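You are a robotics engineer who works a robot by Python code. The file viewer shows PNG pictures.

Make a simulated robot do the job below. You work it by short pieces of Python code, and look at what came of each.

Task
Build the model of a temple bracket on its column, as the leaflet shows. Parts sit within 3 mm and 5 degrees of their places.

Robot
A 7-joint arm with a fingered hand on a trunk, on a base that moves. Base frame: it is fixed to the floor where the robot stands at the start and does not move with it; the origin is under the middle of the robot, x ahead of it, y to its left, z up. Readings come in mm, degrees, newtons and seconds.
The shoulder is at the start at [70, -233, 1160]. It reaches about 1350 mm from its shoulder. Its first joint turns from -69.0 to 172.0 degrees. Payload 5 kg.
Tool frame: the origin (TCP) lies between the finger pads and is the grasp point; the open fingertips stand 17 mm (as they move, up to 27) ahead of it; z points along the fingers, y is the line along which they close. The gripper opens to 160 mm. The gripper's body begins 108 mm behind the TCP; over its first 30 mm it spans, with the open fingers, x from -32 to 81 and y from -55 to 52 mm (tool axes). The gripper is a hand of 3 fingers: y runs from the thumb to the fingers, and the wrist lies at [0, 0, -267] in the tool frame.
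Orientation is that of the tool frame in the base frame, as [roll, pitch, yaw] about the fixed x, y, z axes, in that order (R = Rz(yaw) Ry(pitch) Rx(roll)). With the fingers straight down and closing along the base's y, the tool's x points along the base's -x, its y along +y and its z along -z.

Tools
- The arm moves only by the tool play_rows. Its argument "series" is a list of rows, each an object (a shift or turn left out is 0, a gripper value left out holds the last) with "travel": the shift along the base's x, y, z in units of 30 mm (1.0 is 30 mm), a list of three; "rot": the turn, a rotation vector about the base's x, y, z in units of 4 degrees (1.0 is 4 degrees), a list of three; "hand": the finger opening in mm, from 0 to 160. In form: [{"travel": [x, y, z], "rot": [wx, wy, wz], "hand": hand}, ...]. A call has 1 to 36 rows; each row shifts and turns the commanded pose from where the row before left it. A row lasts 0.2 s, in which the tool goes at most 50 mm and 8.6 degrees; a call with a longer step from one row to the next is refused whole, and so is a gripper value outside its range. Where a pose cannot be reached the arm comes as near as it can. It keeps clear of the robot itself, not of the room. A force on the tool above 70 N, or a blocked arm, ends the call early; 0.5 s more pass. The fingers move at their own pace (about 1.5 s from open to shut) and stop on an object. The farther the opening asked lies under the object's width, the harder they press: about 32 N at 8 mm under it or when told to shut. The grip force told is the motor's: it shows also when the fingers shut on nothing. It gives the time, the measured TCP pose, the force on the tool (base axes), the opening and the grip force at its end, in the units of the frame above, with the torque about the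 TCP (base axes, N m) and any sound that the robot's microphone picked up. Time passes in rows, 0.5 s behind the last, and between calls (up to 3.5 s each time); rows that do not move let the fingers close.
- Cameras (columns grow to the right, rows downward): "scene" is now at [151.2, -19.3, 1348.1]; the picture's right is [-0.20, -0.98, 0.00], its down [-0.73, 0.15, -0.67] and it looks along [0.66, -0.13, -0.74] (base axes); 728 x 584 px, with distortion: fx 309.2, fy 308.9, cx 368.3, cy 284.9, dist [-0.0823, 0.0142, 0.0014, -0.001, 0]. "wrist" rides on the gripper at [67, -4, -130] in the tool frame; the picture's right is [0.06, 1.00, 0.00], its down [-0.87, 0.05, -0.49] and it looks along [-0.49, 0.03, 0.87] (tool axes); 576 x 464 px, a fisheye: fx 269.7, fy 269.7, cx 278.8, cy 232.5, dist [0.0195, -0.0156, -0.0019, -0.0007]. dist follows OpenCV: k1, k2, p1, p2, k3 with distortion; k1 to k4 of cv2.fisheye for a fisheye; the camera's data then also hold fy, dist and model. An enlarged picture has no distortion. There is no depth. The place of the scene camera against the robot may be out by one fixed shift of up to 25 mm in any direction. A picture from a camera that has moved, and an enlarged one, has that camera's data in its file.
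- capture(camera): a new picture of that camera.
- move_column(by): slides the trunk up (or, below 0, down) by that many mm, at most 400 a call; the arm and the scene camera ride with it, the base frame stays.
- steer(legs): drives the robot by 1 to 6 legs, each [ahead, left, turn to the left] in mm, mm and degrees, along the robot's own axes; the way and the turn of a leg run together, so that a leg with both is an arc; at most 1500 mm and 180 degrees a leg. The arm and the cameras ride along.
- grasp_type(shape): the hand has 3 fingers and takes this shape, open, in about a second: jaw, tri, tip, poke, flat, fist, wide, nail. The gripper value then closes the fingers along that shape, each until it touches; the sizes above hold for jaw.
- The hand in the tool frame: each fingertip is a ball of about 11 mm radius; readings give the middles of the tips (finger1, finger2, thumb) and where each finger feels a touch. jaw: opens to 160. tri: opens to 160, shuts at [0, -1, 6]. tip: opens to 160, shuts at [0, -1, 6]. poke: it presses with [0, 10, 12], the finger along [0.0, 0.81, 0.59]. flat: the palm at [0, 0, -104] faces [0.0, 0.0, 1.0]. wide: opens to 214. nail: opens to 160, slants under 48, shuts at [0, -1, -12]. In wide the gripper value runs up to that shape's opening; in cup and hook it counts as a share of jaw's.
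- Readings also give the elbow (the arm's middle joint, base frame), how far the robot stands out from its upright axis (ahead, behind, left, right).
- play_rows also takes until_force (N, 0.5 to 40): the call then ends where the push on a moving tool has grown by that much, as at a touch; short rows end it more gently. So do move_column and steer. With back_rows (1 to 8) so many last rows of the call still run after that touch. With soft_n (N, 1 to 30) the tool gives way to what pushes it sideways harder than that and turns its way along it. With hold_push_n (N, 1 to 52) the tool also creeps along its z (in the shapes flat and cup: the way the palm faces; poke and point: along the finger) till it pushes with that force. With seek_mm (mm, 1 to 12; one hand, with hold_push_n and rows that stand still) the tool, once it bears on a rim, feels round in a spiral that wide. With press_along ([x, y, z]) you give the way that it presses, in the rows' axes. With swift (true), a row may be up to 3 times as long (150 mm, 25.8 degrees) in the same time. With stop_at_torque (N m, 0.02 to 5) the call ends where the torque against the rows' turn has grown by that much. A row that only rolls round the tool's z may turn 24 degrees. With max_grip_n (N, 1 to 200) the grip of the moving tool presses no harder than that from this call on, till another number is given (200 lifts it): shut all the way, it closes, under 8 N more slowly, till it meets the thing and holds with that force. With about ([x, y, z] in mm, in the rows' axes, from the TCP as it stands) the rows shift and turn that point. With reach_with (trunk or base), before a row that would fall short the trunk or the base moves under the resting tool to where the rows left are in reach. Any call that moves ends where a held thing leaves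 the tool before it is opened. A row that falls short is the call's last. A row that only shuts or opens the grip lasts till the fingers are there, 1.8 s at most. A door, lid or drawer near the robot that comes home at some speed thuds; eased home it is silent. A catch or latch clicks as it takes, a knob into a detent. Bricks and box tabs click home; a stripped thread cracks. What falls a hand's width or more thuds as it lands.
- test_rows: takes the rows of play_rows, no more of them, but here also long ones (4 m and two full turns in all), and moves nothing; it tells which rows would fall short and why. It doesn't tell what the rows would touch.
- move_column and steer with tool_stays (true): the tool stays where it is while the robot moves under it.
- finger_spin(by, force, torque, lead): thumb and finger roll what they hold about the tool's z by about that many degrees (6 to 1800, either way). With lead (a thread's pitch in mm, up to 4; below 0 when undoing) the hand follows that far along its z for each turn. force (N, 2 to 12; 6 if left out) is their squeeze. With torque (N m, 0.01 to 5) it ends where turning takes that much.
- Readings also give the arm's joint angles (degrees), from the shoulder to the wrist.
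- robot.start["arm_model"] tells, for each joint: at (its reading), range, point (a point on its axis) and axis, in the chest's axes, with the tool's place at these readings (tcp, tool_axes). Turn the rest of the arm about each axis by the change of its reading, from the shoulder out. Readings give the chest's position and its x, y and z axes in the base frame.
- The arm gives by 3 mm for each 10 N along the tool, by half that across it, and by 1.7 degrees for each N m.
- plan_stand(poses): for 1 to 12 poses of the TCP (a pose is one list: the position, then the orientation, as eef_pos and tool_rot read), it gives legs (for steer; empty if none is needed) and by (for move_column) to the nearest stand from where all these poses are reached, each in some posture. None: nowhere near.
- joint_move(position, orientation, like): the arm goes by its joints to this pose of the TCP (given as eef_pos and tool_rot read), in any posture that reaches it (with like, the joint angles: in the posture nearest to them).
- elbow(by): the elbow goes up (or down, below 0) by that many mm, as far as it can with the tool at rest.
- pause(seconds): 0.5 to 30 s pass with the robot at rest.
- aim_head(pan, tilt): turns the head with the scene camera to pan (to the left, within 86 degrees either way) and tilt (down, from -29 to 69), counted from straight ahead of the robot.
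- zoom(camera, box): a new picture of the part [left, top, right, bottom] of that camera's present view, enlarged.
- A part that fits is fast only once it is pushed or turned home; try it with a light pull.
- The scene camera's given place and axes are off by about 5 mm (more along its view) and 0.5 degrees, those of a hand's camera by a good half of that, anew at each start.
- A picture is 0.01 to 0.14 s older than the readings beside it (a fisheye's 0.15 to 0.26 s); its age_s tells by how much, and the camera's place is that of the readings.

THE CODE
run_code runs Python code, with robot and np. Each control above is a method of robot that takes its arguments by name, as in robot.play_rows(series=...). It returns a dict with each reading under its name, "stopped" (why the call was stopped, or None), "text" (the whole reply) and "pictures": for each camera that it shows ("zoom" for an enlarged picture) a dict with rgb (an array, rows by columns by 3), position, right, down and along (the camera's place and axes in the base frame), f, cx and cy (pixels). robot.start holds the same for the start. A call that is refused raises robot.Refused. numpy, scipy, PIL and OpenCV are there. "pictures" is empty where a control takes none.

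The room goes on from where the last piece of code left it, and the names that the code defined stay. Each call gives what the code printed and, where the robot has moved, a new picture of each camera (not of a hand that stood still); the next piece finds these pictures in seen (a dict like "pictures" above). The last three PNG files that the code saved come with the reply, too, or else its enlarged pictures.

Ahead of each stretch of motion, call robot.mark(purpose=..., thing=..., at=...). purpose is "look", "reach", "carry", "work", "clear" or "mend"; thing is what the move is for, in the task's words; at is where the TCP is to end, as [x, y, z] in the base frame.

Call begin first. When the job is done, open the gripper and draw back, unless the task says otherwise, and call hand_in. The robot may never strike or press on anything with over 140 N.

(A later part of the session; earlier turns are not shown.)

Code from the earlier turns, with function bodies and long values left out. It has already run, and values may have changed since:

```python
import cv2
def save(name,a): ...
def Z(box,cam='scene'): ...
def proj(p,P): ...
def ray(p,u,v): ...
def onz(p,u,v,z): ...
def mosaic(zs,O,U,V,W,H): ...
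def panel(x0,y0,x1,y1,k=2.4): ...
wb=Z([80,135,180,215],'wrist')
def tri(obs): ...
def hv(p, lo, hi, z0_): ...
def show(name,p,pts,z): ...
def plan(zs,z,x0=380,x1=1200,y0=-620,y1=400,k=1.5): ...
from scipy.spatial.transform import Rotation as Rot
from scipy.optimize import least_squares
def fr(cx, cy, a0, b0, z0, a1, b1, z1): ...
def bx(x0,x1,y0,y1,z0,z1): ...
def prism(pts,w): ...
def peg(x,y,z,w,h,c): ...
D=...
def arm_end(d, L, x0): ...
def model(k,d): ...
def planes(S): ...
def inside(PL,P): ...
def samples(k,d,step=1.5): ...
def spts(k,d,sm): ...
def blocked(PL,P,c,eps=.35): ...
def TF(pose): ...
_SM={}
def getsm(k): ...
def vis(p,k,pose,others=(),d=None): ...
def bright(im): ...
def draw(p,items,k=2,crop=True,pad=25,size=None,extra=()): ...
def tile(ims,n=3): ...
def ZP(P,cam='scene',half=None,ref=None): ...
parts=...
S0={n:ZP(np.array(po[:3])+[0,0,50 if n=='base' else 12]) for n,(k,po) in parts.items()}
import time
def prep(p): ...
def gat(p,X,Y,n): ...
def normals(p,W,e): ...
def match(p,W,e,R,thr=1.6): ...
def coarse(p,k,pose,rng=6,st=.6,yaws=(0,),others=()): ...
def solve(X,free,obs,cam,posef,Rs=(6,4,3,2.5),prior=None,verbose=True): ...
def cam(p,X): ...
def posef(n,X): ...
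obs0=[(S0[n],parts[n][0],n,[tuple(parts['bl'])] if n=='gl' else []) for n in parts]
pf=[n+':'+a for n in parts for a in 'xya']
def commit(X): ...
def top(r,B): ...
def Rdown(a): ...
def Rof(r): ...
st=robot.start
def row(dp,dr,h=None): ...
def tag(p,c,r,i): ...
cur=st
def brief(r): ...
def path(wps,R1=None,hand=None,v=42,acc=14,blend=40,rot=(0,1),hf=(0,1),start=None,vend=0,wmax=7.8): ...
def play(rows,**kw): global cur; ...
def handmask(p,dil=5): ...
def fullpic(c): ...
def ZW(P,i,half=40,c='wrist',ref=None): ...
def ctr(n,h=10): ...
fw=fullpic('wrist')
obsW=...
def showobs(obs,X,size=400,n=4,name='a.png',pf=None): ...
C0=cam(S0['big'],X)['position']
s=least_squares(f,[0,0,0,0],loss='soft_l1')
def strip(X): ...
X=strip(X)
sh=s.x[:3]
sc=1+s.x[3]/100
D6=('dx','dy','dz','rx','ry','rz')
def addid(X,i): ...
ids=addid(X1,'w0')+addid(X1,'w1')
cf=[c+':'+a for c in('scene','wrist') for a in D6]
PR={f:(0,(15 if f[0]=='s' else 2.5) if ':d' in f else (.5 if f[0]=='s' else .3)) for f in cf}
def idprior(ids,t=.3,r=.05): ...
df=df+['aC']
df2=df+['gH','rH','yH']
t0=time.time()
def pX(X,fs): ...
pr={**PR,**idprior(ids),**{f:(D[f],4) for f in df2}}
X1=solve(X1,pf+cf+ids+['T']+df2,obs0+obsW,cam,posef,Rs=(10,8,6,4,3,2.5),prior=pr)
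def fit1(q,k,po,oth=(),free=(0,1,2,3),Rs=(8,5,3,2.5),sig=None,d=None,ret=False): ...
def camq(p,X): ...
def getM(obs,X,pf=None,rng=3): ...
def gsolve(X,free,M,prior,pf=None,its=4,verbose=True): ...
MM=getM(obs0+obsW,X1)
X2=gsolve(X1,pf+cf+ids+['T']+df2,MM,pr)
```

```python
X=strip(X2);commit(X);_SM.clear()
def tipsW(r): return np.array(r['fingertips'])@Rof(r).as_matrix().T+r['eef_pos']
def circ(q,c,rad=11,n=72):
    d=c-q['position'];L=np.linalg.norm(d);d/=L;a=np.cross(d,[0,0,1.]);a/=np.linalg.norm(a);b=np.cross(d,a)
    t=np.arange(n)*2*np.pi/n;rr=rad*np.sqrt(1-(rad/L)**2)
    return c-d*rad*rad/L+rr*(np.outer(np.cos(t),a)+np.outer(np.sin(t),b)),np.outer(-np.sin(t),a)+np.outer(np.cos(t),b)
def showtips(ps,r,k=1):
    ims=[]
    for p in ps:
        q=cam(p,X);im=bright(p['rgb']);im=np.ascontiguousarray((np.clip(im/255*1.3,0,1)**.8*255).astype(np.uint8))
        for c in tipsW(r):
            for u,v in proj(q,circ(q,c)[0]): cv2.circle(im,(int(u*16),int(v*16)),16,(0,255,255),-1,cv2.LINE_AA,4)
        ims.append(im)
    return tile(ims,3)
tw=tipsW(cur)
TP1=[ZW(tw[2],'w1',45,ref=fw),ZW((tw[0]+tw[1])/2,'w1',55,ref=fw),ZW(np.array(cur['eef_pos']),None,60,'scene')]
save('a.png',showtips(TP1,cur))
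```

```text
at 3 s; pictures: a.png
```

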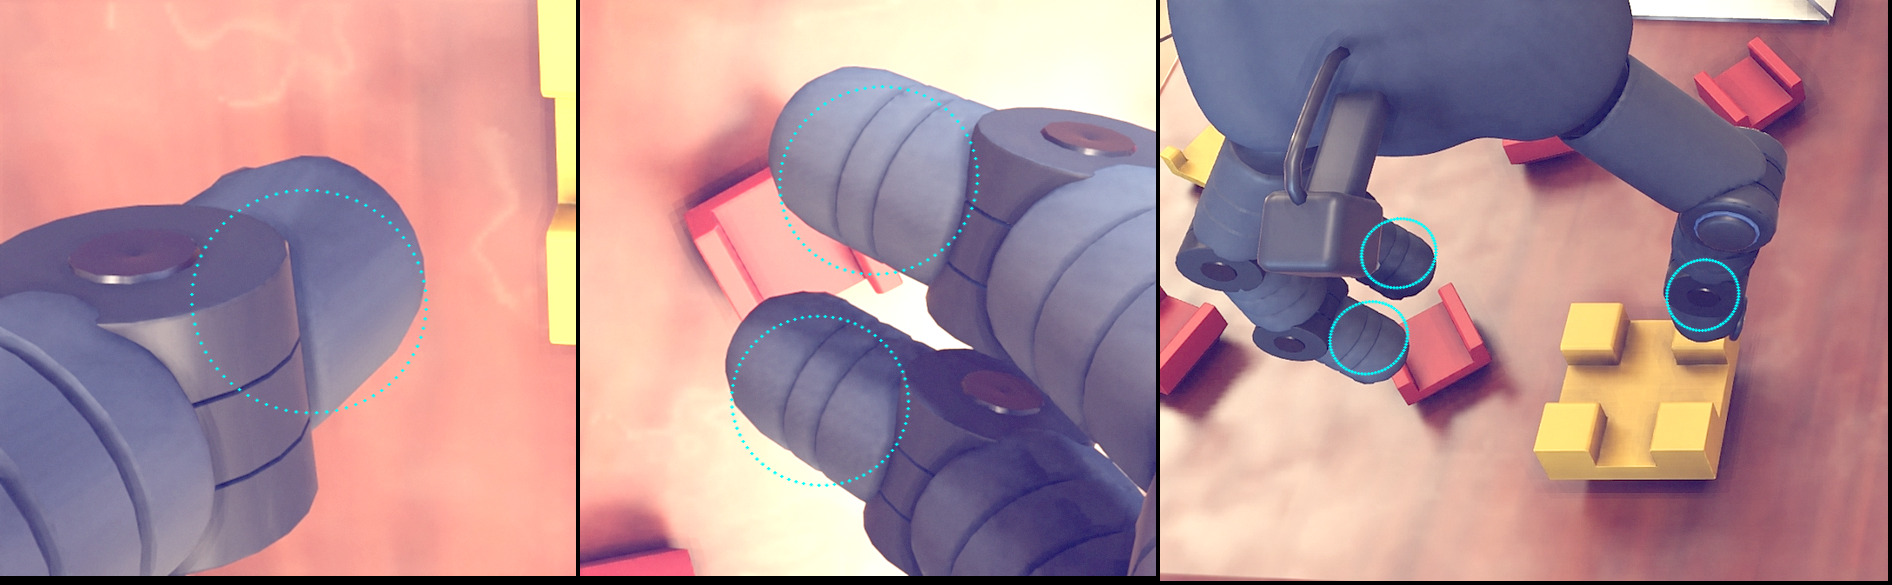

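```python
tw0=tipsW(st)
TPO=[(TP1[0],tw[2],[(310,156),(350,162),(385,181),(410,215),(424,260),(422,295)]),
(TP1[1],tw[0],[(270,67),(230,75),(200,103),(189,138),(195,170),(215,196)]),
(TP1[1],tw[1],[(200,292),(170,310),(150,342),(146,372),(155,400),(178,425)]),
(TP1[2],tw[0],[(248,352),(243,370),(228,381),(210,381)]),(TP1[2],tw[1],[(275,272),(270,287),(255,297),(238,298)]),
(TP1[2],tw[2],[(510,325),(525,338),(545,342),(563,336),(574,322)]),
(wb,tw0[2],[(310,380),(350,375),(390,387),(420,412),(435,445),(436,470)])]
def f(x):
    o=[]
    for p,c,pts in TPO:
        q=cam(p,X)
        o+=[np.linalg.norm(np.cross(c-q['position']-x[:3],ray(q,u,v)))-x[3] for u,v in pts]
    return o
s=least_squares(f,[0,0,0,11]);print(s.x,np.array(f(s.x)),np.sqrt(np.diag(np.linalg.inv(s.jac.T@s.jac)))*.5)
for rr in (10,11):
    s=least_squares(lambda x:f(np.r_[x,rr]),[0,0,0]);print(rr,s.x,np.std(s.fun))
```

```text
[ 2.1 -0.3  5.  10.7] [-0.1 -0.2 -0.3 -0.7 -0.7 -0.4 -0.6  0.6  1.   0.8  0.1 -0.8  0.   0.2  0.2  0.3  0.1 -0.3 -0.4  0.3 -0.2 -1.6 -0.5  0.3  0.  -0.7  0.9  0.  -0.3 -0.2 -0.5  0.5  0.5
  0.5  0.6  0.7  1. ] [0.2 0.1 0.6 0.2]
10 [ 1.8 -0.1  6.7] 0.6425864794711904
11 [ 2.2 -0.3  4.2] 0.5897426295055727
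at 3 s; pictures: none, as the robot has not moved
```

```python
def shiftall(X,s):
    X['wrist:dx']-=s[0];X['wrist:dy']+=s[1];X['wrist:dz']-=s[2];X['T']+=s[2]
    for a,v in zip('xyz',s): X['scene:d'+a]+=v
    for n in parts:
        if n+':x' in X: X[n+':x']+=s[0];X[n+':y']+=s[1]
shiftall(X,[2,0,3]);commit(X)
po=parts['big'][1];tgt=[po[0],po[1]+.7,765.5];print(tgt)
robot.mark(purpose='reach',thing='big yellow block',at=tgt)
rows=path([[tgt[0],tgt[1],815],tgt],Rdown(po[3]),hand=71,v=25,acc=8,blend=25)
rows+=[row([0,0,0],[0,0,0],45)]
r=play(rows,max_grip_n=15);print(r['text'])
```

```text
[np.float64(507.0292000197061), np.float64(91.5296095860951), 765.5]
t 6.0 pos [506.7, 91.2, 765.1] rot [179.9, 0.2, 168.8] F [0.3, 0.0, 0.0] M [0.0, 0.02, -0.03] w 54.3 grip 14.8 stopped: None
   tips [[15.8, 36.2, 5.7], [-14.7, 38.7, 7.0], [-0.6, -38.5, 3.5]] j [111.1, 6.2, -116.6, 125.1, -58.9, 3.7, 126.2] elbow [598.9, -261.8, 1346.3] chest [4.9, -2.2, 1159.2]
   {'touch': [[15.3, 29.3, 6.5], [-15.3, 28.8, 5.8], [-0.2, -29.1, 4.1]], "joints allow a turn about the tool's z of": [50.0, -300.0]}
time: 6.0
eef_pos: [506.7, 91.2, 765.1]
tool_rot: [179.9, 0.2, 168.8]
wrist_force: [0.3, 0.0, 0.0]
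moment: [0.0, 0.02, -0.03]
width: 54.3
finger_force: 14.8
shape: jaw
fingertips: [[15.8, 36.2, 5.7], [-14.7, 38.7, 7.0], [-0.6, -38.5, 3.5]]
touch: [[15.3, 29.3, 6.5], [-15.3, 28.8, 5.8], [-0.2, -29.1, 4.1]]
joint angles: [111.1, 6.2, -116.6, 125.1, -58.9, 3.7, 126.2]
elbow: [598.9, -261.8, 1346.3]
joints allow a turn about the tool's z of: [50.0, -300.0]
trunk travel left (down, up): [-550.0, 390.0]
robot x, y, heading: [0.6, 3.4, -0.1]
stands out: [696.0, 280.0, 280.0, 361.0]
chest position: [4.9, -2.2, 1159.2]
chest axes: [[1.0, 0.0, -0.0044], [0.0, 1.0, 0.0016], [0.0044, -0.0016, 1.0]]
head pan, tilt: [-11.4, 47.7]
at 6 s; pictures: scene, wrist
```

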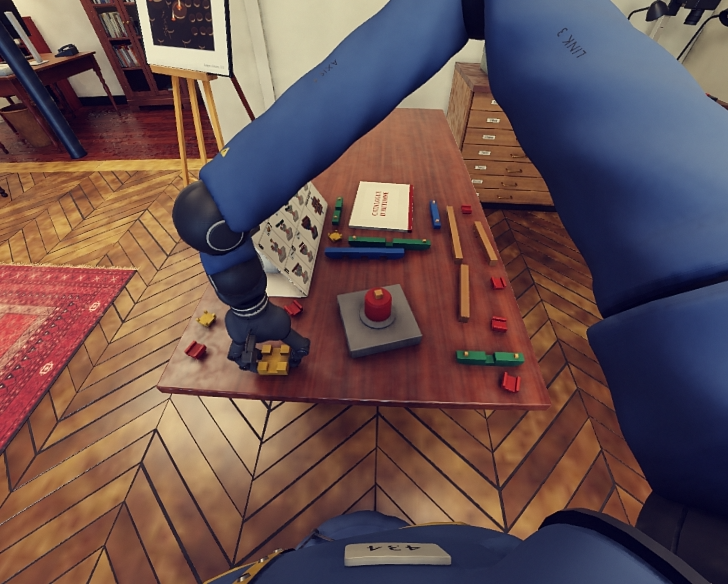

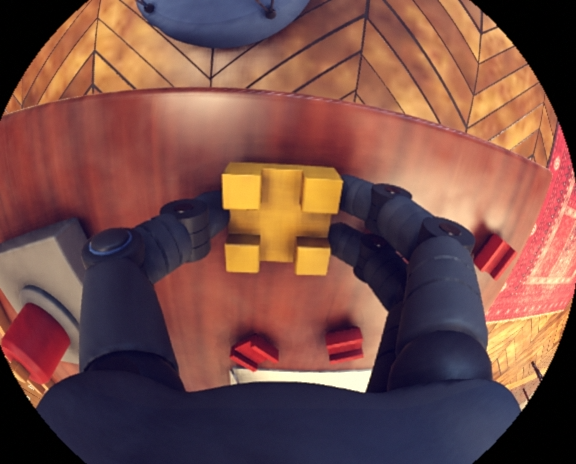

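```python
fw=fullpic('wrist');fs=fullpic('scene')
print(fs['position'],fs['right']*100,fs['along']*100,'|',S0['big']['position'],S0['big']['right']*100,S0['big']['along']*100)
W2={n:ZW(ctr(n,h),'w2',hf,ref=fw) for n,h,hf in[('big',25,80),('r1',10,40),('r2',10,40),('r4',10,40),('base',40,80)]}
S2={n:ZW(ctr(n,h),'s2',60,'scene',ref=fs) for n,h in[('big',20),('base',50),('g1',10),('r4',10)]}
def chk(p,n,**kw):
    q=camq(p,X);k,po=parts[n];p1=coarse(q,k,po,rng=4,st=.4);p1,I=fit1(q,k,p1,ret=True,**kw);print(p['id'],n,np.round(p1[:4]-po,2).tolist(),I['n'],round(I['med'],2));return draw(q,[(k,p1)],size=400)
ims=[chk(p,n,free=(0,1,3)) for n,p in list(W2.items())+list(S2.items())]
save('a.png',tile(ims,4))
```

```text
[ 152.2  -21.7 1347.9] [-19.8 -98.   -0.1] [ 65.7 -13.2 -74.2] | [ 151.2  -19.3 1348.1] [-19.8 -98.    0.1] [ 65.7 -13.4 -74.2]
w2 big [1.03, 0.93, 0.0, 0.04] 408 0.68
w2 r1 [-0.43, -0.27, 0.0, -0.01] 155 0.46
w2 r2 [-0.63, 0.34, 0.0, -0.15] 197 0.5
w2 r4 [0.09, -1.17, 0.0, -0.47] 196 0.29
w2 base [0.55, 0.48, 0.0, -0.05] 175 0.55
s2 big [0.64, 0.74, 0.0, 0.15] 426 0.36
s2 base [0.06, -0.05, 0.0, -0.09] 348 0.36
s2 g1 [-0.09, -0.03, 0.0, 0.01] 498 0.19
s2 r4 [-0.08, -0.01, 0.0, -0.13] 220 0.31
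at 6 s; pictures: a.png
```

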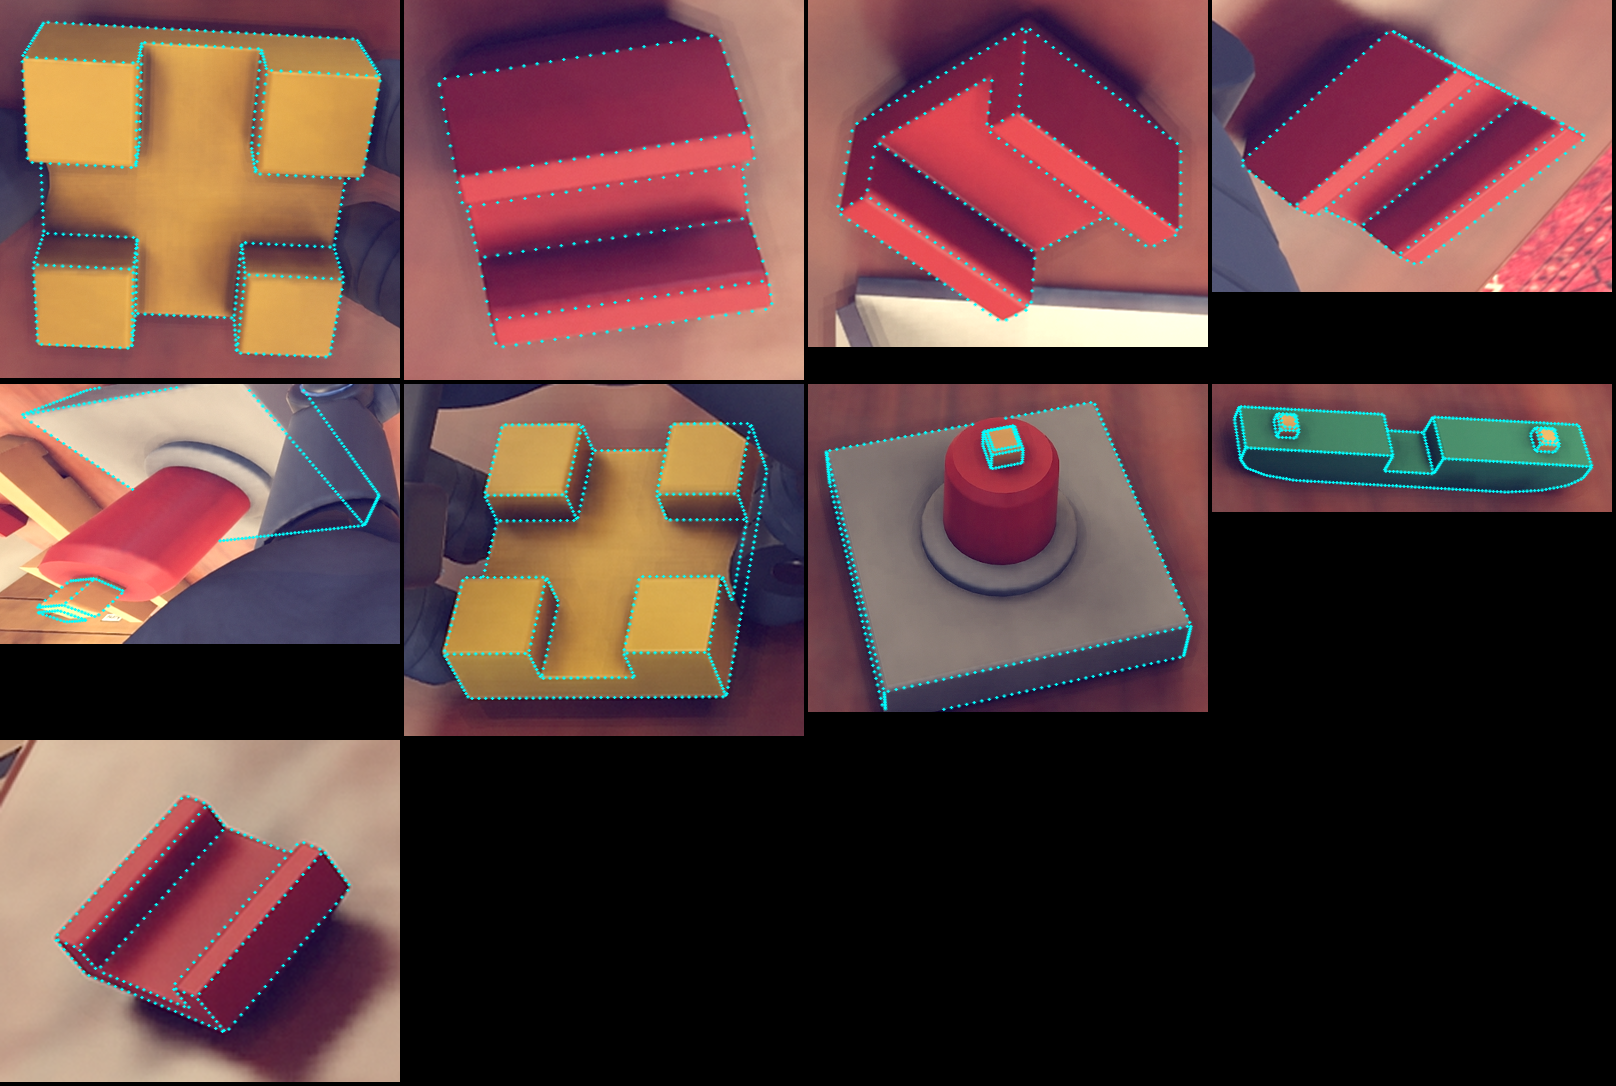

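```python
ims=[]
for n in('r1','r2','r4'):
    p=W2[n];uv=proj(cam(p,X),ctr(n))[0].astype(int);x0=max(uv[0]-150,0);y0=max(uv[1]-150,0)
    a=p['rgb'][y0:y0+300,x0:x0+300];print(n,x0,y0)
    ims.append(cv2.resize((np.clip(a/110.,0,1)**.8*255).astype(np.uint8),None,fx=2,fy=2,interpolation=cv2.INTER_CUBIC))
save('a.png',tile(ims,3))
```

```text
r1 113 106
r2 152 108
r4 81 119
at 6 s; pictures: a.png
```

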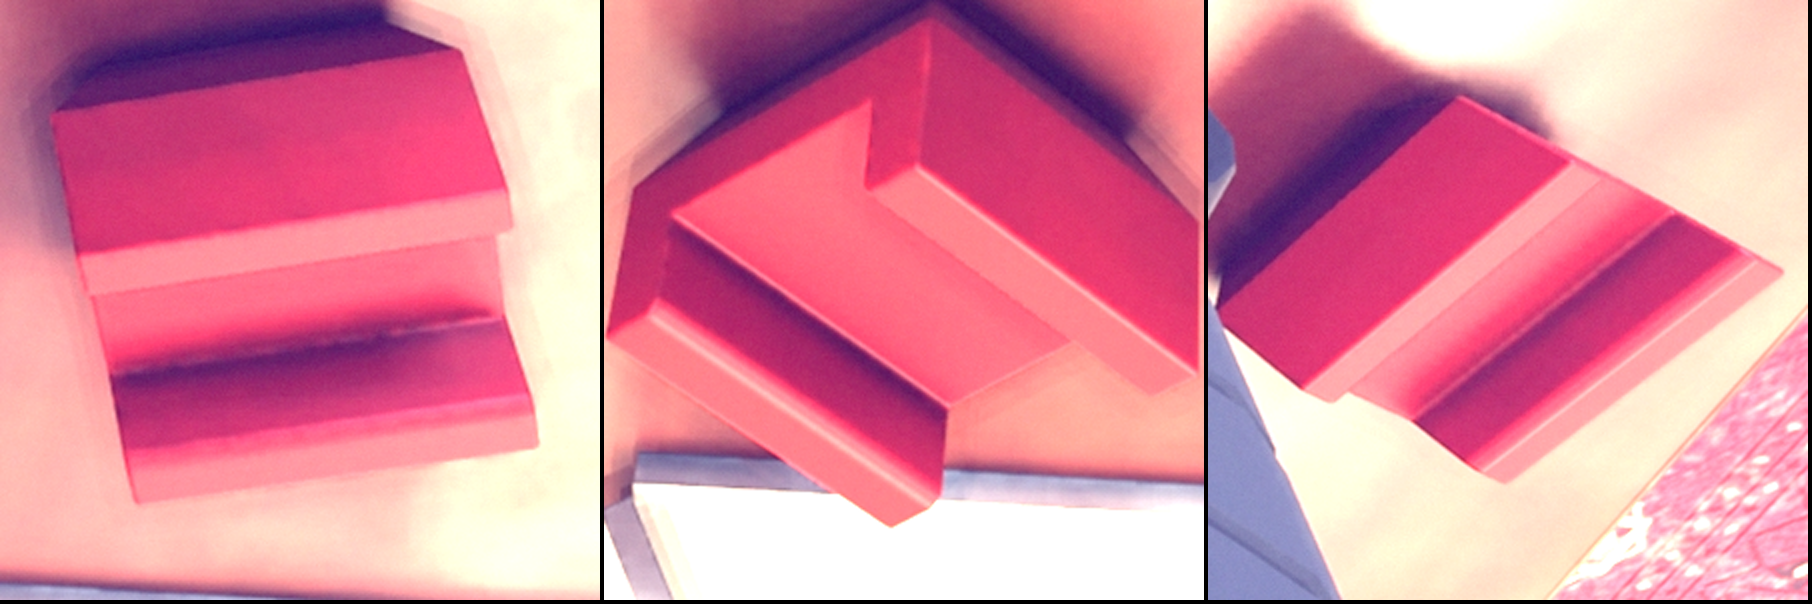

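```python
q=camq(W2['r1'],X);p1=fit1(q,'red',coarse(q,'red',parts['r1'][1],rng=3,st=.3),free=(0,1,3));Rm,t=TF(p1)
def f(x):
    P=np.array([[-x[0]/2,x[0]/2,x[1]],[x[0]/2,x[0]/2,x[1]]])@Rm.T+t
    return (proj(q,P)-np.array([[113+52.5,106+31],[113+192.5,106+10]])).ravel()
s=least_squares(f,[23,-4]);print(s.x,s.fun)
```

```text
[22.3 -5. ] [-2.2  1.4 -2.2 -0.3]
at 6 s; pictures: none, as the robot has not moved
```

```python
_model0=model
def model(k,d):
    S=_model0(k,d)
    if k=='base': S[0][:4,2]=d['b0']
    return S
dz=-5.0
Xn=dict(X);Xn['T']+=dz;D['b0']=5.;Xn['b0']=5.
for f_ in('bH','cH','gT','gF','gH','rT','rF','rH','yT','yF','yH'): Xn[f_]-=dz
Xn['rB']=Xn['yB']=22.3;Xn['gB']=41
Cs=cam(S0['big'],X)['position'];kk=(Cs[2]-Xn['T']-20)/(Cs[2]-X['T']-20)
for n,(k,po) in parts.items():
    if k not in('base','big','red','yel'):
        Xn[n+':x'],Xn[n+':y']=Cs[:2]+(np.array(po[:2])-Cs[:2])*kk
for f_ in('w','aH','aE','aN','aD','sL','lL','uL','sp','lp','pw','ph','mH','mL','mS','mN','mD'): Xn[f_]*=kk
X=Xn;commit(X);_SM.clear()
ids+=addid(X,'w2')
obs2=[(W2[n],parts[n][0],n,[]) for n in('r1','r2','r4')]+[(S2[n],parts[n][0],n,[]) for n in('base','g1','r4')]
MM=getM(obs0+obsW+obs2,X)
df2=df2+['b0']
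pr={**PR,**idprior(ids,.3,.12),**{f:(D[f],2) for f in df2},'rH':(19.9,.1),'wrist:dx':(0.2,.5),'wrist:dy':(0.2,.5),'wrist:dz':(-3.2,1.)}
X2=gsolve(X,pf+cf+ids+['T']+df2,MM,pr)
pX(X2,cf+ids+['T']);pX(X2,df2);pX(X2,['big:x','big:y','big:a','base:x','base:y','base:a']);print(np.round(X2['_r'],2).tolist())
X=strip(X2);commit(X);_SM.clear()
po,I=fit1([camq(W2['big'],X),camq(S2['big'],X)],'big',np.array(parts['big'][1])+[.7,.7,0,0],free=range(6),ret=True);print(np.round(po,2).tolist(),I['sd']*10,I['med'])
po,I=fit1([camq(W2['big'],X)],'big',po,free=range(6),ret=True);print(np.round(po,2).tolist(),I['sd']*10,I['med'])
```

```text
n 10529 median px 0.27
{'scene:dx': (8.42, 0.85), 'scene:dy': (-12.1, 1.09), 'scene:dz': (-5.45, 1.24), 'scene:rx': (-0.45, 0.05), 'scene:ry': (-0.31, 0.05), 'scene:rz': (0.12, 0.14), 'wrist:dx': (0.24, 0.49), 'wrist:dy': (0.23, 0.49), 'wrist:dz': (-3.25, 1.0), 'wrist:rx': (0.18, 0.08), 'wrist:ry': (-0.15, 0.09), 'wrist:rz': (0.17, 0.14), 'w0:dx': (-0.03, 0.29), 'w0:dy': (-0.04, 0.28), 'w0:dz': (0.16, 0.29), 'w0:rx': (-0.02, 0.08), 'w0:ry': (-0.11, 0.08), 'w0:rz': (-0.01, 0.07), 'w1:dx': (0.33, 0.24), 'w1:dy': (0.17, 0.25), 'w1:dz': (-0.39, 0.25), 'w1:rx': (0.06, 0.07), 'w1:ry': (0.07, 0.08), 'w1:rz': (-0.03, 0.07), 'w2:dx': (-0.31, 0.25), 'w2:dy': (-0.12, 0.27), 'w2:dz': (0.23, 0.26), 'w2:rx': (-0.05, 0.08), 'w2:ry': (0.02, 0.08), 'w2:rz': (0.01, 0.08), 'T': (739.98, 1.09)}
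{'bW': (159.44, 0.28), 'bH': (34.18, 0.34), 'cH': (100.43, 0.4), 'PW': (16.03, 0.17), 'PH': (11.94, 0.31), 'gW': (57.85, 0.11), 'gT': (14.31, 0.27), 'gF': (23.89, 0.24), 'gS': (20.82, 0.08), 'rL': (31.78, 0.07), 'rW': (31.83, 0.08), 'rT': (7.24, 0.1), 'rF': (12.06, 0.1), 'rS': (21.03, 0.1), 'yW': (31.83, 0.16), 'yT': (7.56, 0.34), 'yF': (12.23, 0.3), 'yS': (20.77, 0.21), 'w': (19.77, 0.07), 'aH': (25.42, 0.14), 'aE': (10.08, 0.4), 'aN': (20.91, 0.17), 'aD': (13.22, 0.17), 'sL': (143.74, 0.31), 'lL': (239.79, 0.54), 'uL': (223.89, 0.5), 'sp': (54.05, 0.13), 'lp': (102.05, 0.26), 'pw': (7.92, 0.13), 'ph': (6.95, 0.16), 'mH': (23.11, 0.3), 'mL': (259.92, 0.97), 'mS': (180.0, 0.59), 'mN': (34.38, 1.28), 'mD': (3.72, 0.59), 'aC': (26.82, 0.97), 'gH': (35.54, 0.23), 'rH': (19.88, 0.08), 'yH': (19.86, 0.33), 'b0': (5.07, 0.39)}
{'big:x': (507.36, 0.6), 'big:y': (90.87, 0.62), 'big:a': (-10.88, 0.15), 'base:x': (575.4, 0.88), 'base:y': (-141.58, 0.84), 'base:a': (2.85, 0.15)}
[0.35, 0.4, 0.31, 0.34, 0.4, 0.38, 0.39, 0.31, 0.35, 0.25, 0.23, 0.22, 0.15, 0.27, 0.28, 0.19, 0.09, 0.16, 0.11, 0.14, 0.14, 0.52, 0.18, 0.35, 0.25, 0.25, 0.37, 0.47, 0.24, 0.32, 0.2, 0.35, 0.33, 0.32, 0.2, 0.29]
[508.05, 91.36, 740.11, -10.86, -0.66, -0.14] [1.3 1.3 1.5 0.9 2.5 1.9] 0.5014722953701638
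[507.84, 91.34, 740.46, -10.88, -0.81, 0.08] [1.5 1.5 1.8 1.  2.9 2.1] 0.5300287038388352
at 6 s; pictures: none, as the robot has not moved
```

```python
def H4(R,t):
    M=np.eye(4);M[:3,:3]=R;M[:3,3]=t;return M
def Hp(po): return H4(*TF(po))
def Ht(r=None):
    r=r or cur;return H4(Rof(r).as_matrix(),r['eef_pos'])
def poseH(M):
    R=M[:3,:3];z=R[:,2];ax=np.cross([0,0,1.],z);s_=np.linalg.norm(ax);tw_=ax/(s_+1e-12)*np.arctan2(s_,z[2])
    Rz=Rot.from_rotvec(-tw_).as_matrix()@R;a=np.arctan2(Rz[1,0],Rz[0,0]);tl=np.degrees(Rz.T@tw_)
    return np.array([*M[:3,3],np.degrees(a),tl[0],tl[1]])
def toolfor(po,G):
    M=Hp(po)@np.linalg.inv(G);return M[:3,3],Rot.from_matrix(M[:3,:3])
G=np.linalg.inv(Ht())@Hp([507.95,91.35,740.2,-10.87,-.7,0])
B0=np.array(parts['base'][1]);print(B0)
P,R=toolfor([B0[0],B0[1],867,B0[3]],G);print(P,R.as_euler('xyz',degrees=True))
p0=np.array(cur['eef_pos'])
rows=path([[p0[0],p0[1],860],[P[0]-15,P[1]+60,925],P],R,v=36,acc=9,blend=70,rot=(.15,.95))
print(len(rows),robot.test_rows(series=rows)['text'])
robot.mark(purpose='carry',thing='big yellow block',at=P.tolist())
r=play(rows)
```

```text
[ 575.4 -141.6  740.     2.8]
[ 574.2 -142.3  891.9] [ 179.2    0.2 -177.5]
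13 every row is in reach
fingertips at the last pose, as now bent (base frame): [[557.0, -106.0, 886.0], [587.0, -104.0, 887.0], [576.0, -180.0, 888.0]]
t 9.2 pos [573.6, -141.7, 892.1] rot [179.3, 0.3, -176.9] F [-0.2, -0.3, 0.5] M [-0.01, 0.02, -0.02] w 54.1 grip 15.0 stopped: None
   tips [[15.8, 36.2, 5.7], [-14.7, 36.1, 6.3], [-0.6, -38.5, 3.5]] j [125.6, 34.7, -121.6, 131.4, -63.4, 14.7, 89.1] elbow [468.8, -526.0, 1422.0] chest [5.2, -4.5, 1159.4]
   {'touch': [[14.8, 29.3, 6.6], [-14.6, 28.9, 6.0], [0.4, -28.9, 4.3]], "joints allow a turn about the tool's z of": [80.0, -260.0]}
at 9 s; pictures: scene, wrist
```

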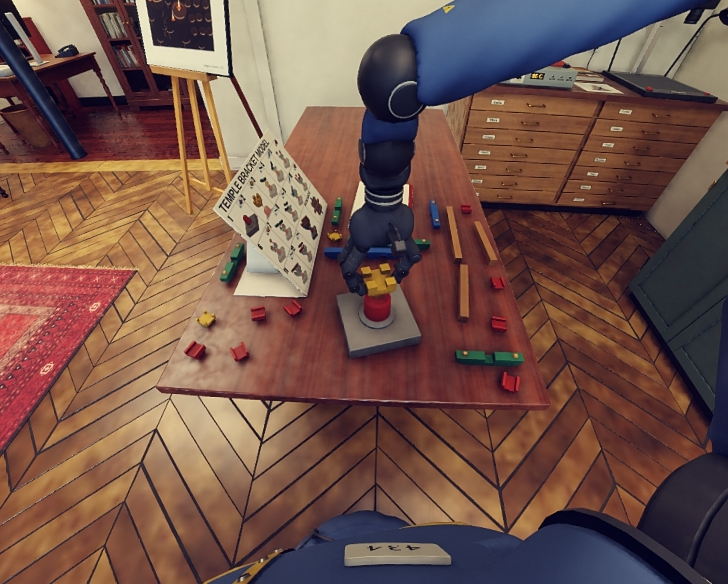

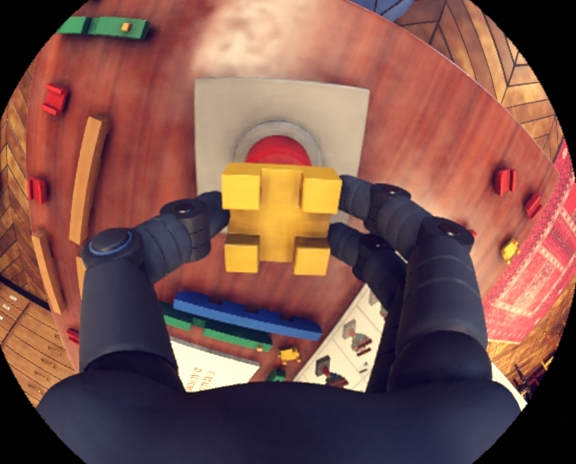

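```python
def posef(n,X):
    po=[X[n+':x'],X[n+':y'],X.get(n+':z',X['T']),X[n+':a']]
    if n+':u' in X: po+=[X[n+':u'],X[n+':v']]
    return po
def setpose(X,n,po):
    po=list(po)+[0]*(6-len(po))
    for a,v in zip('xyzauv',po): X[n+':'+a]=float(v)
    return [n+':'+a for a in 'xyzauv']
fw=fullpic('wrist');fs=fullpic('scene')
hp=poseH(Ht()@G);hf=setpose(X,'h3',hp);print(hp)
W3={n:ZW(ctr(n,h),'w3',hf_,ref=fw) for n,h,hf_ in[('base',34,100),('g1',15,55),('r6',10,35),('r7',10,35),('m2',10,70),('bl',15,85),('r3',10,35),('r4',10,35),('y1',10,35),('y2',10,35)]}
W3['h']=ZW(hp[:3]+[0,0,25],'w3',75,ref=fw)
S3={'h':ZW(hp[:3]+[0,0,-20],'s3',60,'scene',ref=fs),'base':ZW(ctr('base',40),'s3',60,'scene',ref=fs)}
oh=[('big',hp)]
obs3=[(W3[n],parts[n][0],n,oh) for n in W3 if n!='h']+[(S3['base'],'base','base',oh),(W3['h'],'big','h3',[]),(S3['h'],'big','h3',[])]
ids+=addid(X,'w3')
M3=getM(obs3,X)
pr.update(idprior(ids,.3,.12))
X2=gsolve(X,pf+cf+ids+['T']+df2+hf,MM+M3,pr)
pX(X2,cf+ids[-6:]+['T']);pX(X2,df2);pX(X2,hf+['base:x','base:y','base:a']);print(np.round(X2['_r'][-13:],2).tolist())
showobs(obs3,X2)
save('b.png',bright(S3['h']['rgb']))
```

```text
[ 574.8 -141.   867.2    3.4   -0.1   -0.1]
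n 14122 median px 0.28
{'scene:dx': (9.06, 0.64), 'scene:dy': (-12.49, 0.76), 'scene:dz': (-5.9, 1.08), 'scene:rx': (-0.44, 0.02), 'scene:ry': (-0.32, 0.03), 'scene:rz': (0.27, 0.07), 'wrist:dx': (0.31, 0.48), 'wrist:dy': (0.36, 0.48), 'wrist:dz': (-3.26, 1.0), 'wrist:rx': (0.14, 0.06), 'wrist:ry': (-0.17, 0.07), 'wrist:rz': (0.01, 0.09), 'w3:dx': (-0.16, 0.28), 'w3:dy': (-0.05, 0.27), 'w3:dz': (-0.02, 0.21), 'w3:rx': (0.09, 0.06), 'w3:ry': (-0.03, 0.07), 'w3:rz': (0.07, 0.06), 'T': (740.2, 1.04)}
{'bW': (159.16, 0.19), 'bH': (34.34, 0.21), 'cH': (100.46, 0.3), 'PW': (15.99, 0.16), 'PH': (11.95, 0.29), 'gW': (57.79, 0.08), 'gT': (14.27, 0.19), 'gF': (23.91, 0.17), 'gS': (20.78, 0.05), 'rL': (31.76, 0.06), 'rW': (31.82, 0.06), 'rT': (7.16, 0.09), 'rF': (11.97, 0.09), 'rS': (21.11, 0.09), 'yW': (31.81, 0.1), 'yT': (7.37, 0.18), 'yF': (12.04, 0.16), 'yS': (20.81, 0.14), 'w': (19.75, 0.06), 'aH': (25.5, 0.11), 'aE': (10.07, 0.37), 'aN': (20.9, 0.15), 'aD': (13.2, 0.15), 'sL': (143.6, 0.24), 'lL': (239.56, 0.47), 'uL': (223.64, 0.37), 'sp': (53.98, 0.09), 'lp': (101.95, 0.23), 'pw': (7.95, 0.11), 'ph': (6.97, 0.14), 'mH': (23.22, 0.22), 'mL': (259.72, 0.88), 'mS': (179.84, 0.44), 'mN': (34.17, 1.0), 'mD': (3.81, 0.45), 'aC': (27.16, 0.91), 'gH': (35.61, 0.16), 'rH': (19.82, 0.07), 'yH': (19.76, 0.18), 'b0': (5.15, 0.26)}
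{'h3:x': (576.35, 0.56), 'h3:y': (-140.55, 0.55), 'h3:z': (866.8, 1.05), 'h3:a': (3.39, 0.11), 'h3:u': (0.01, 0.19), 'h3:v': (-0.21, 0.16), 'base:x': (575.94, 0.58), 'base:y': (-140.64, 0.55), 'base:a': (2.97, 0.09)}
[0.26, 0.31, 0.35, 0.21, 0.17, 0.26, 0.27, 0.35, 0.34, 0.22, 0.42, 0.53, 0.4]
at 9 s; pictures: a.png, b.png
```

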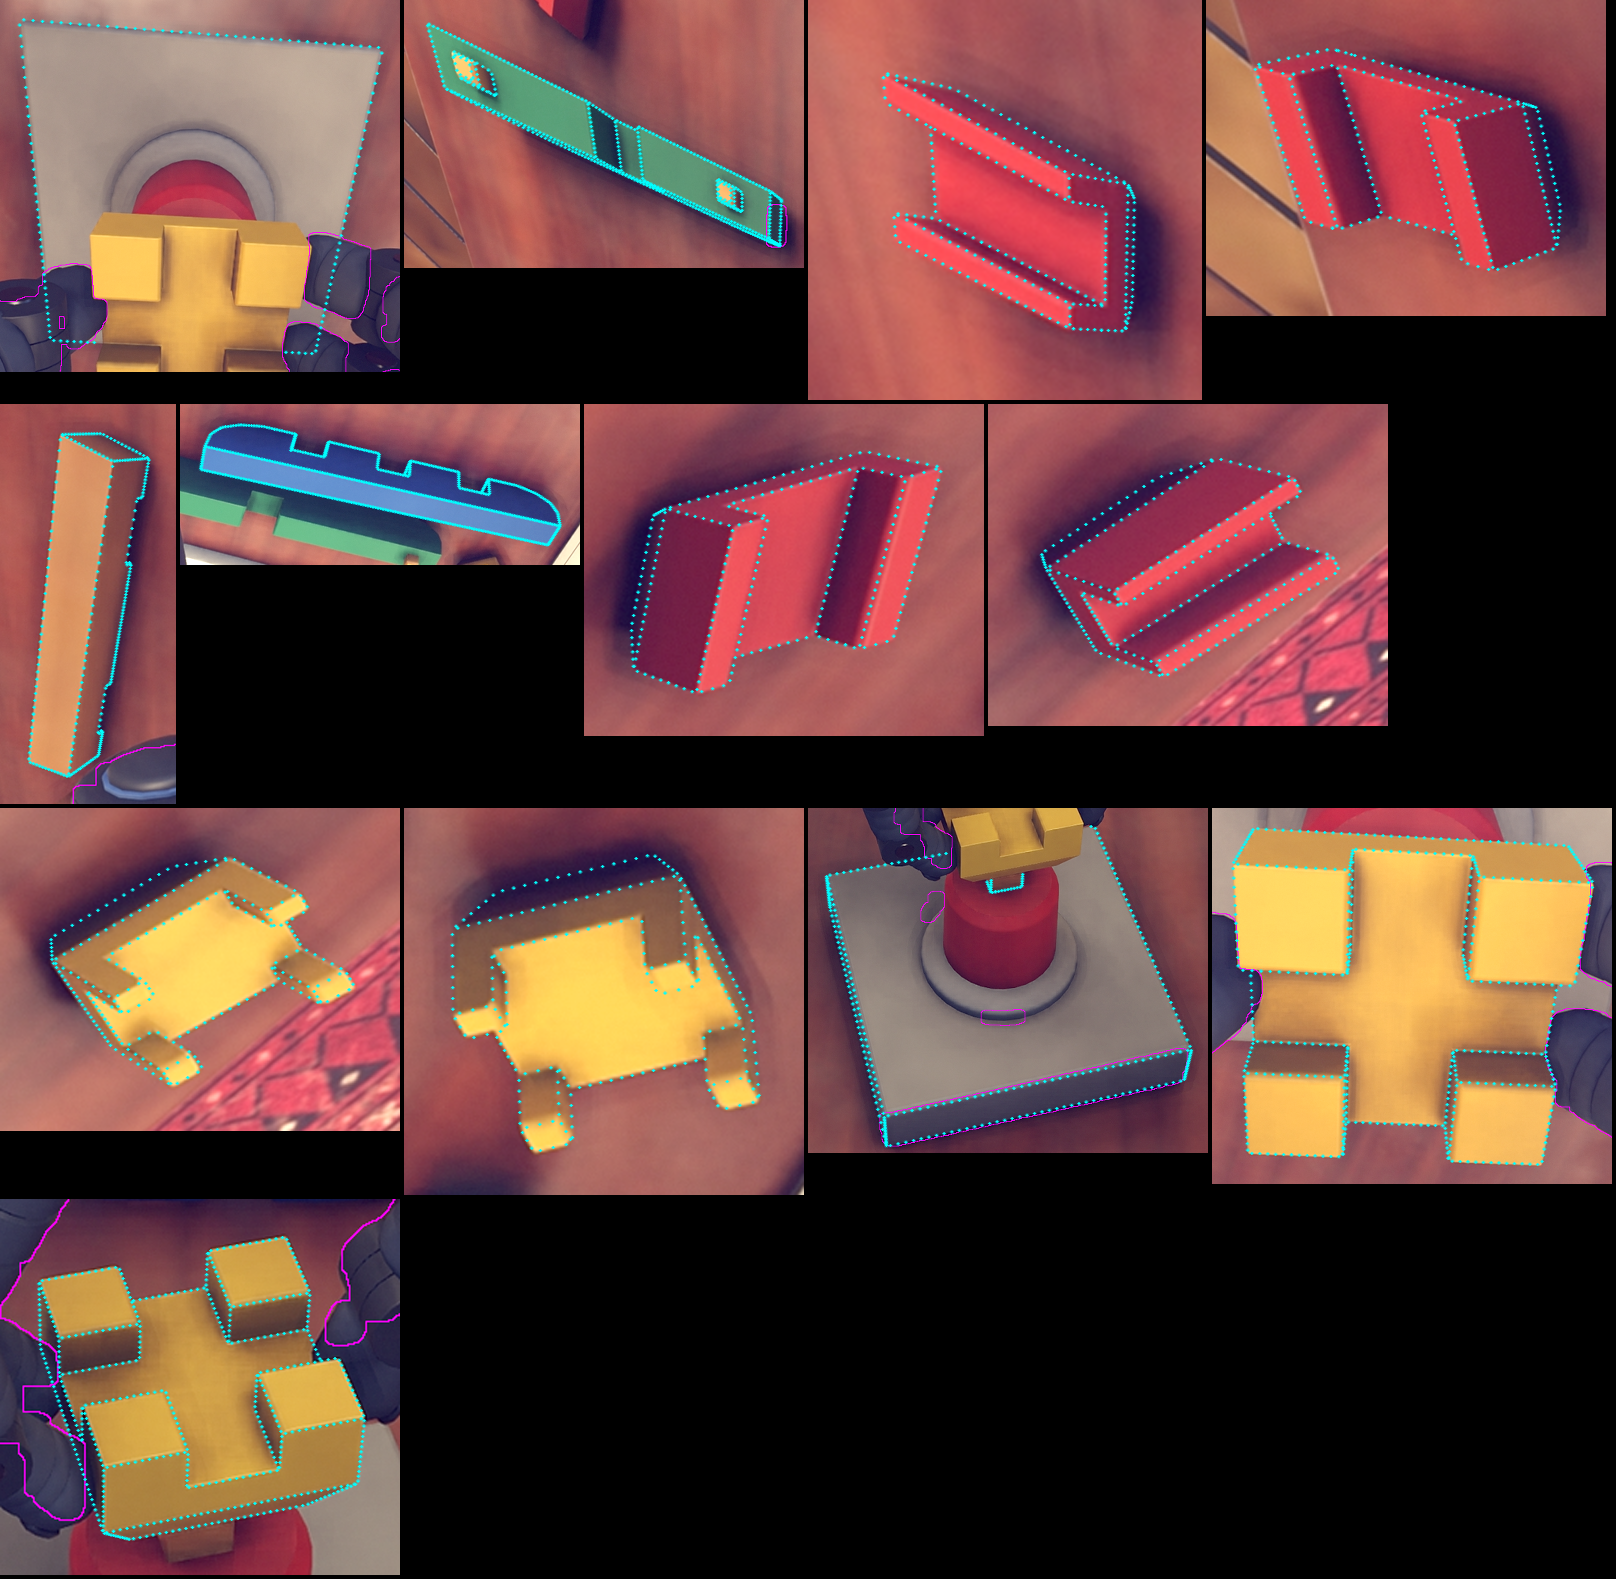

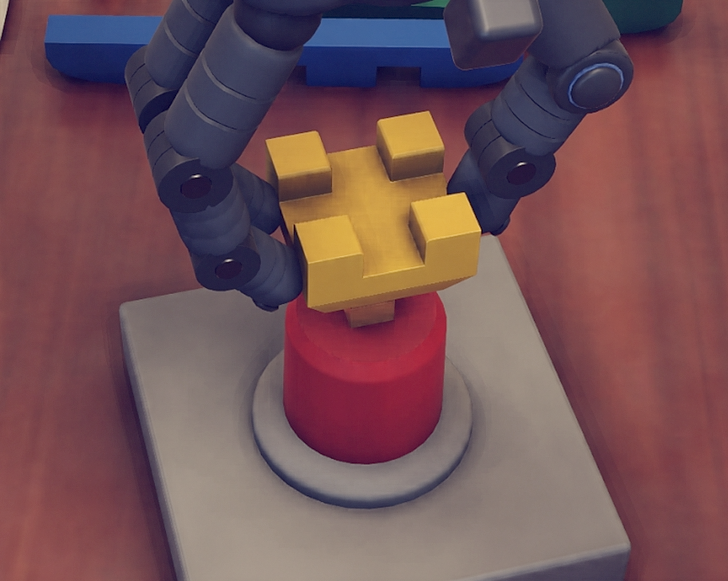

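```python
X=strip(X2);commit(X);MM+=M3;B0=np.array(parts['base'][1])
def insert_rows(hp,seat,entry,over=1.2,fast=5,slow=2.5,lev=True):
    """from the held pose hp to the seat; line up first, creep over the entry and at the seat"""
    Gm=np.linalg.inv(Ht())@Hp(hp);s=list(seat)
    if not lev: s=s[:4]+list(hp[4:6])
    P,R=toolfor(s,Gm);d=P-np.array(cur['eef_pos']);rv=(R*Rof(cur).inv()).as_rotvec()
    gap=hp[2]-seat[2];zs=[];z=gap
    while z>-over+1e-6:
        stp=fast if z-fast>entry+1 else (slow if z-slow>1.0 else 1.3)
        stp=min(stp,z+over);zs.append(stp);z-=stp
    n=max(1,min(3,int(np.searchsorted(np.cumsum(zs),gap-entry-2))))
    ex=np.array([d[0],d[1],d[2]+gap])
    print('correction',np.round(ex,2).tolist(),np.round(np.degrees(rv),2).tolist(),'seat tcp',P,'rows',len(zs),n)
    return [row(np.array([0,0,-a])+(ex/n if i<n else 0),rv/n if i<n else np.zeros(3)) for i,a in enumerate(zs)],P
seat=[B0[0],B0[1],X['T']+D['cH'],B0[3]]
rows,P=insert_rows(np.array(posef('h3',X)),seat,12)
robot.mark(purpose='carry',thing='big yellow block',at=P.tolist())
r=play(rows,until_force=4)
```

```text
correction [-0.32, -0.06, 0.01] [-0.02, 0.21, -0.42] seat tcp [ 573.3 -141.8  866. ] rows 10 2
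t 11.6 pos [574.1, -142.1, 865.3] rot [179.3, 0.3, -177.4] F [-0.2, -0.1, 0.0] M [-0.03, -0.04, 0.01] w 54.2 grip 14.7 stopped: None
   tips [[15.8, 36.2, 5.7], [-14.7, 36.1, 6.3], [-0.6, -38.5, 3.5]] j [122.9, 34.6, -122.3, 131.3, -62.9, 11.7, 89.5] elbow [484.6, -522.7, 1403.4] chest [5.2, -4.5, 1159.4]
   {'touch': [[15.3, 29.1, 5.6], [-14.1, 29.0, 6.0], [-0.2, -29.5, 4.3]], "joints allow a turn about the tool's z of": [80.0, -260.0]}
at 12 s; pictures: scene, wrist
```

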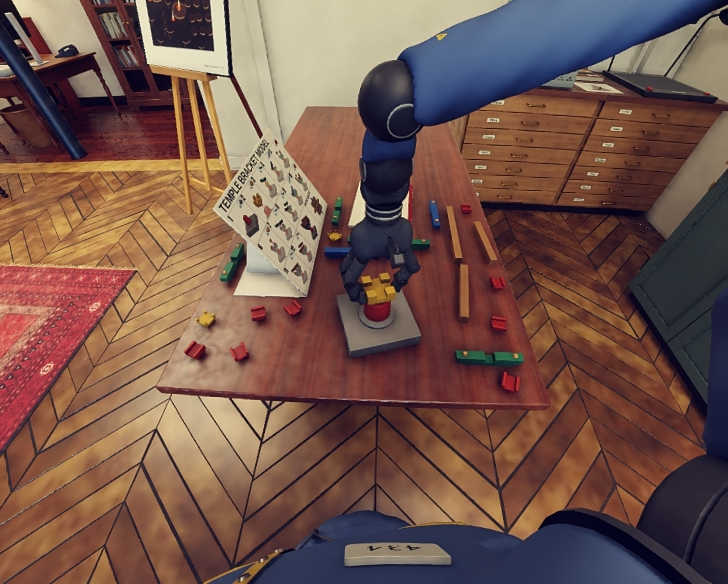

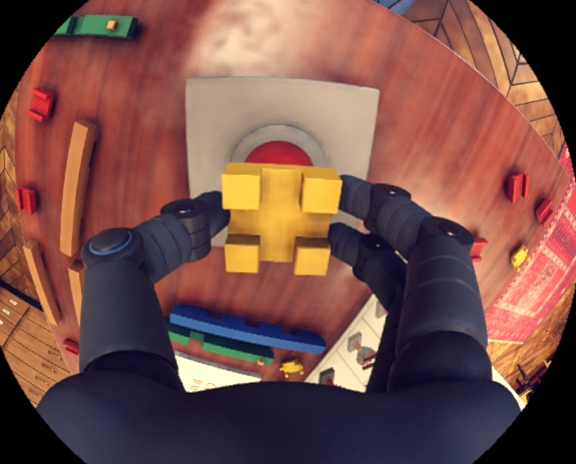

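```python
placed={'base':['base',list(B0)]}   # the structure as it stands
loose=[n for n in parts if n not in('base','big')]
CNT=[3]
def bbox_zoom(k,po,c,ref,i,sub=None):
    V=np.vstack(model(k,D))
    if sub is not None: V=np.array(sub,float)
    Rm,t=TF(po);W=V@Rm.T+t;q=cam(ref,X)
    uv=proj(q,W);h,w=ref['rgb'].shape[:2]
    lo=uv.min(0)-6;hi=uv.max(0)+6;m=(lo+hi)/2;mn=np.array([60,48]) if c=='scene' else np.array([40,40]);hh=np.maximum((hi-lo)/2,mn)
    b=np.r_[np.maximum(m-hh,0),np.minimum(m+hh,[w,h])]
    if b[2]-b[0]<25 or b[3]-b[1]<25: return None
    return handmask(tag(Z(b,c),c,cur,i))
def measure(k,hp,refs=('base',),sig=(5,5,5,5,4,4),rng=2,cams=('wrist','scene'),show=True,lrefs=(),rs=.08,size=400,level=False):
    """pose of a part, against standing parts seen in the same pictures"""
    CNT[0]+=1;iw,is_='w%d'%CNT[0],'s%d'%CNT[0];Y={a:b for a,b in X.items() if a[0]!='_'};hp=np.array(list(hp)+[0]*(6-len(hp)),float)
    fr_=setpose(Y,'H',hp);prr={f:(Y[f],s_) for f,s_ in zip(fr_,sig)}
    a=addid(Y,iw);b=addid(Y,is_);prr.update(idprior(a,.35,.15));prr.update(idprior(b,.06,.01));fr_+=a+b
    allp={**{n:parts[n] for n in lrefs},**placed}
    for n in list(refs)+list(lrefs):
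        ff=setpose(Y,'R'+n,allp[n][1])[:4];fr_+=ff;prr.update({f:(Y[f],rs if n in placed else .25) for f in ff})
    obs=[];st_=[(kk,po) for n,(kk,po) in placed.items()]
    for c in cams:
        ref=fullpic(c);i=iw if c=='wrist' else is_
        p=bbox_zoom(k,hp,c,ref,i)
        if p is not None: obs.append((p,k,'H',st_))
        for n in list(refs)+list(lrefs):
            kk,po=allp[n];p=bbox_zoom(kk,po,c,ref,i)
            if p is not None: obs.append((p,kk,'R'+n,[(k,hp)]+[(k2,p2) for n2,(k2,p2) in placed.items() if n2!=n]))
    M=[]
    for p,kk,nm,oth in obs:
        try:
            q=camq(p,Y);po=posef(nm,Y);sm,W,e=vis(q,kk,po,oth);uv=proj(q,W).astype(int)
            if (~p['mask'][uv[:,1],uv[:,0]]).sum()<25: continue
            po=coarse(q,kk,po,rng=rng if nm=='H' else 1.2,st=.2,others=oth,yaws=(-2,-1,0,1,2) if nm=='H' and kk in('red','yel') else (0,))
            po,I=fit1(q,kk,po,oth,Rs=(7,5,3,2.5) if nm=='H' else (4,3,2.5),ret=True,free=range(6) if nm=='H' and not level else range(4),sig=[2,2,1.5,2,3,3] if nm=='H' else [1,1,.5,.5,1,1])
            _,sm,uv,n_,w,P=I['M'][0];g=np.abs(I['r'])<1.8
            if g.sum()>15: M.append((p,kk,nm,sm[g],uv[g],n_[g],w[g],P[g]))
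        except Exception as ex: print('skip',nm,p['cam'],ex)
    Y=gsolve(Y,fr_,M,prr,verbose=False);out=np.array(posef('H',Y))
    print('pose',np.round(out,2).tolist(),'sd',[round(float(Y['_sd']['H:'+a]),2) for a in 'xyzauv'])
    print('  views',[(m[2],m[0]['cam'][0],len(m[3]),round(r_,2)) for m,r_ in zip(M,Y['_r'])],'wrist err',[round(float(Y[iw+':'+a]),2) for a in D6])
    if show:
        ob=[(p,kk,nm,[(k,out) if o[1] is hp else o for o in oth]) for p,kk,nm,oth in obs if any(m[0] is p for m in M)]
        ob.sort(key=lambda o:o[2]!='H');showobs(ob[:4],Y,size=size)
    global LAST;LAST=(Y,M,obs,iw)
    return out
def rel(po,seat):
    d=Rot.from_euler('z',-B0[3],degrees=True).apply(np.array(po[:3])-seat[:3]);da=(po[3]-seat[3]+45)%90-45
    print('  off its place (model axes)',np.round(d,2).tolist(),'yaw %.2f'%da,'tilt',np.round(po[4:6],2).tolist())
hp=measure('big',poseH(Ht()@G));rel(hp,seat)
```

```text
pose [576.32, -141.1, 839.66, 2.91, -0.06, -0.08] sd [0.17, 0.15, 0.24, 0.1, 0.19, 0.16]
  views [('H', 'w', 362, 0.57), ('Rbase', 'w', 76, 0.24), ('H', 's', 450, 0.4), ('Rbase', 's', 143, 0.35)] wrist err [-0.26, -0.18, 0.33, -0.11, 0.13, 0.05]
  off its place (model axes) [0.36, -0.48, -1.0] yaw -0.07 tilt [-0.06, -0.08]
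at 12 s; pictures: a.png
```

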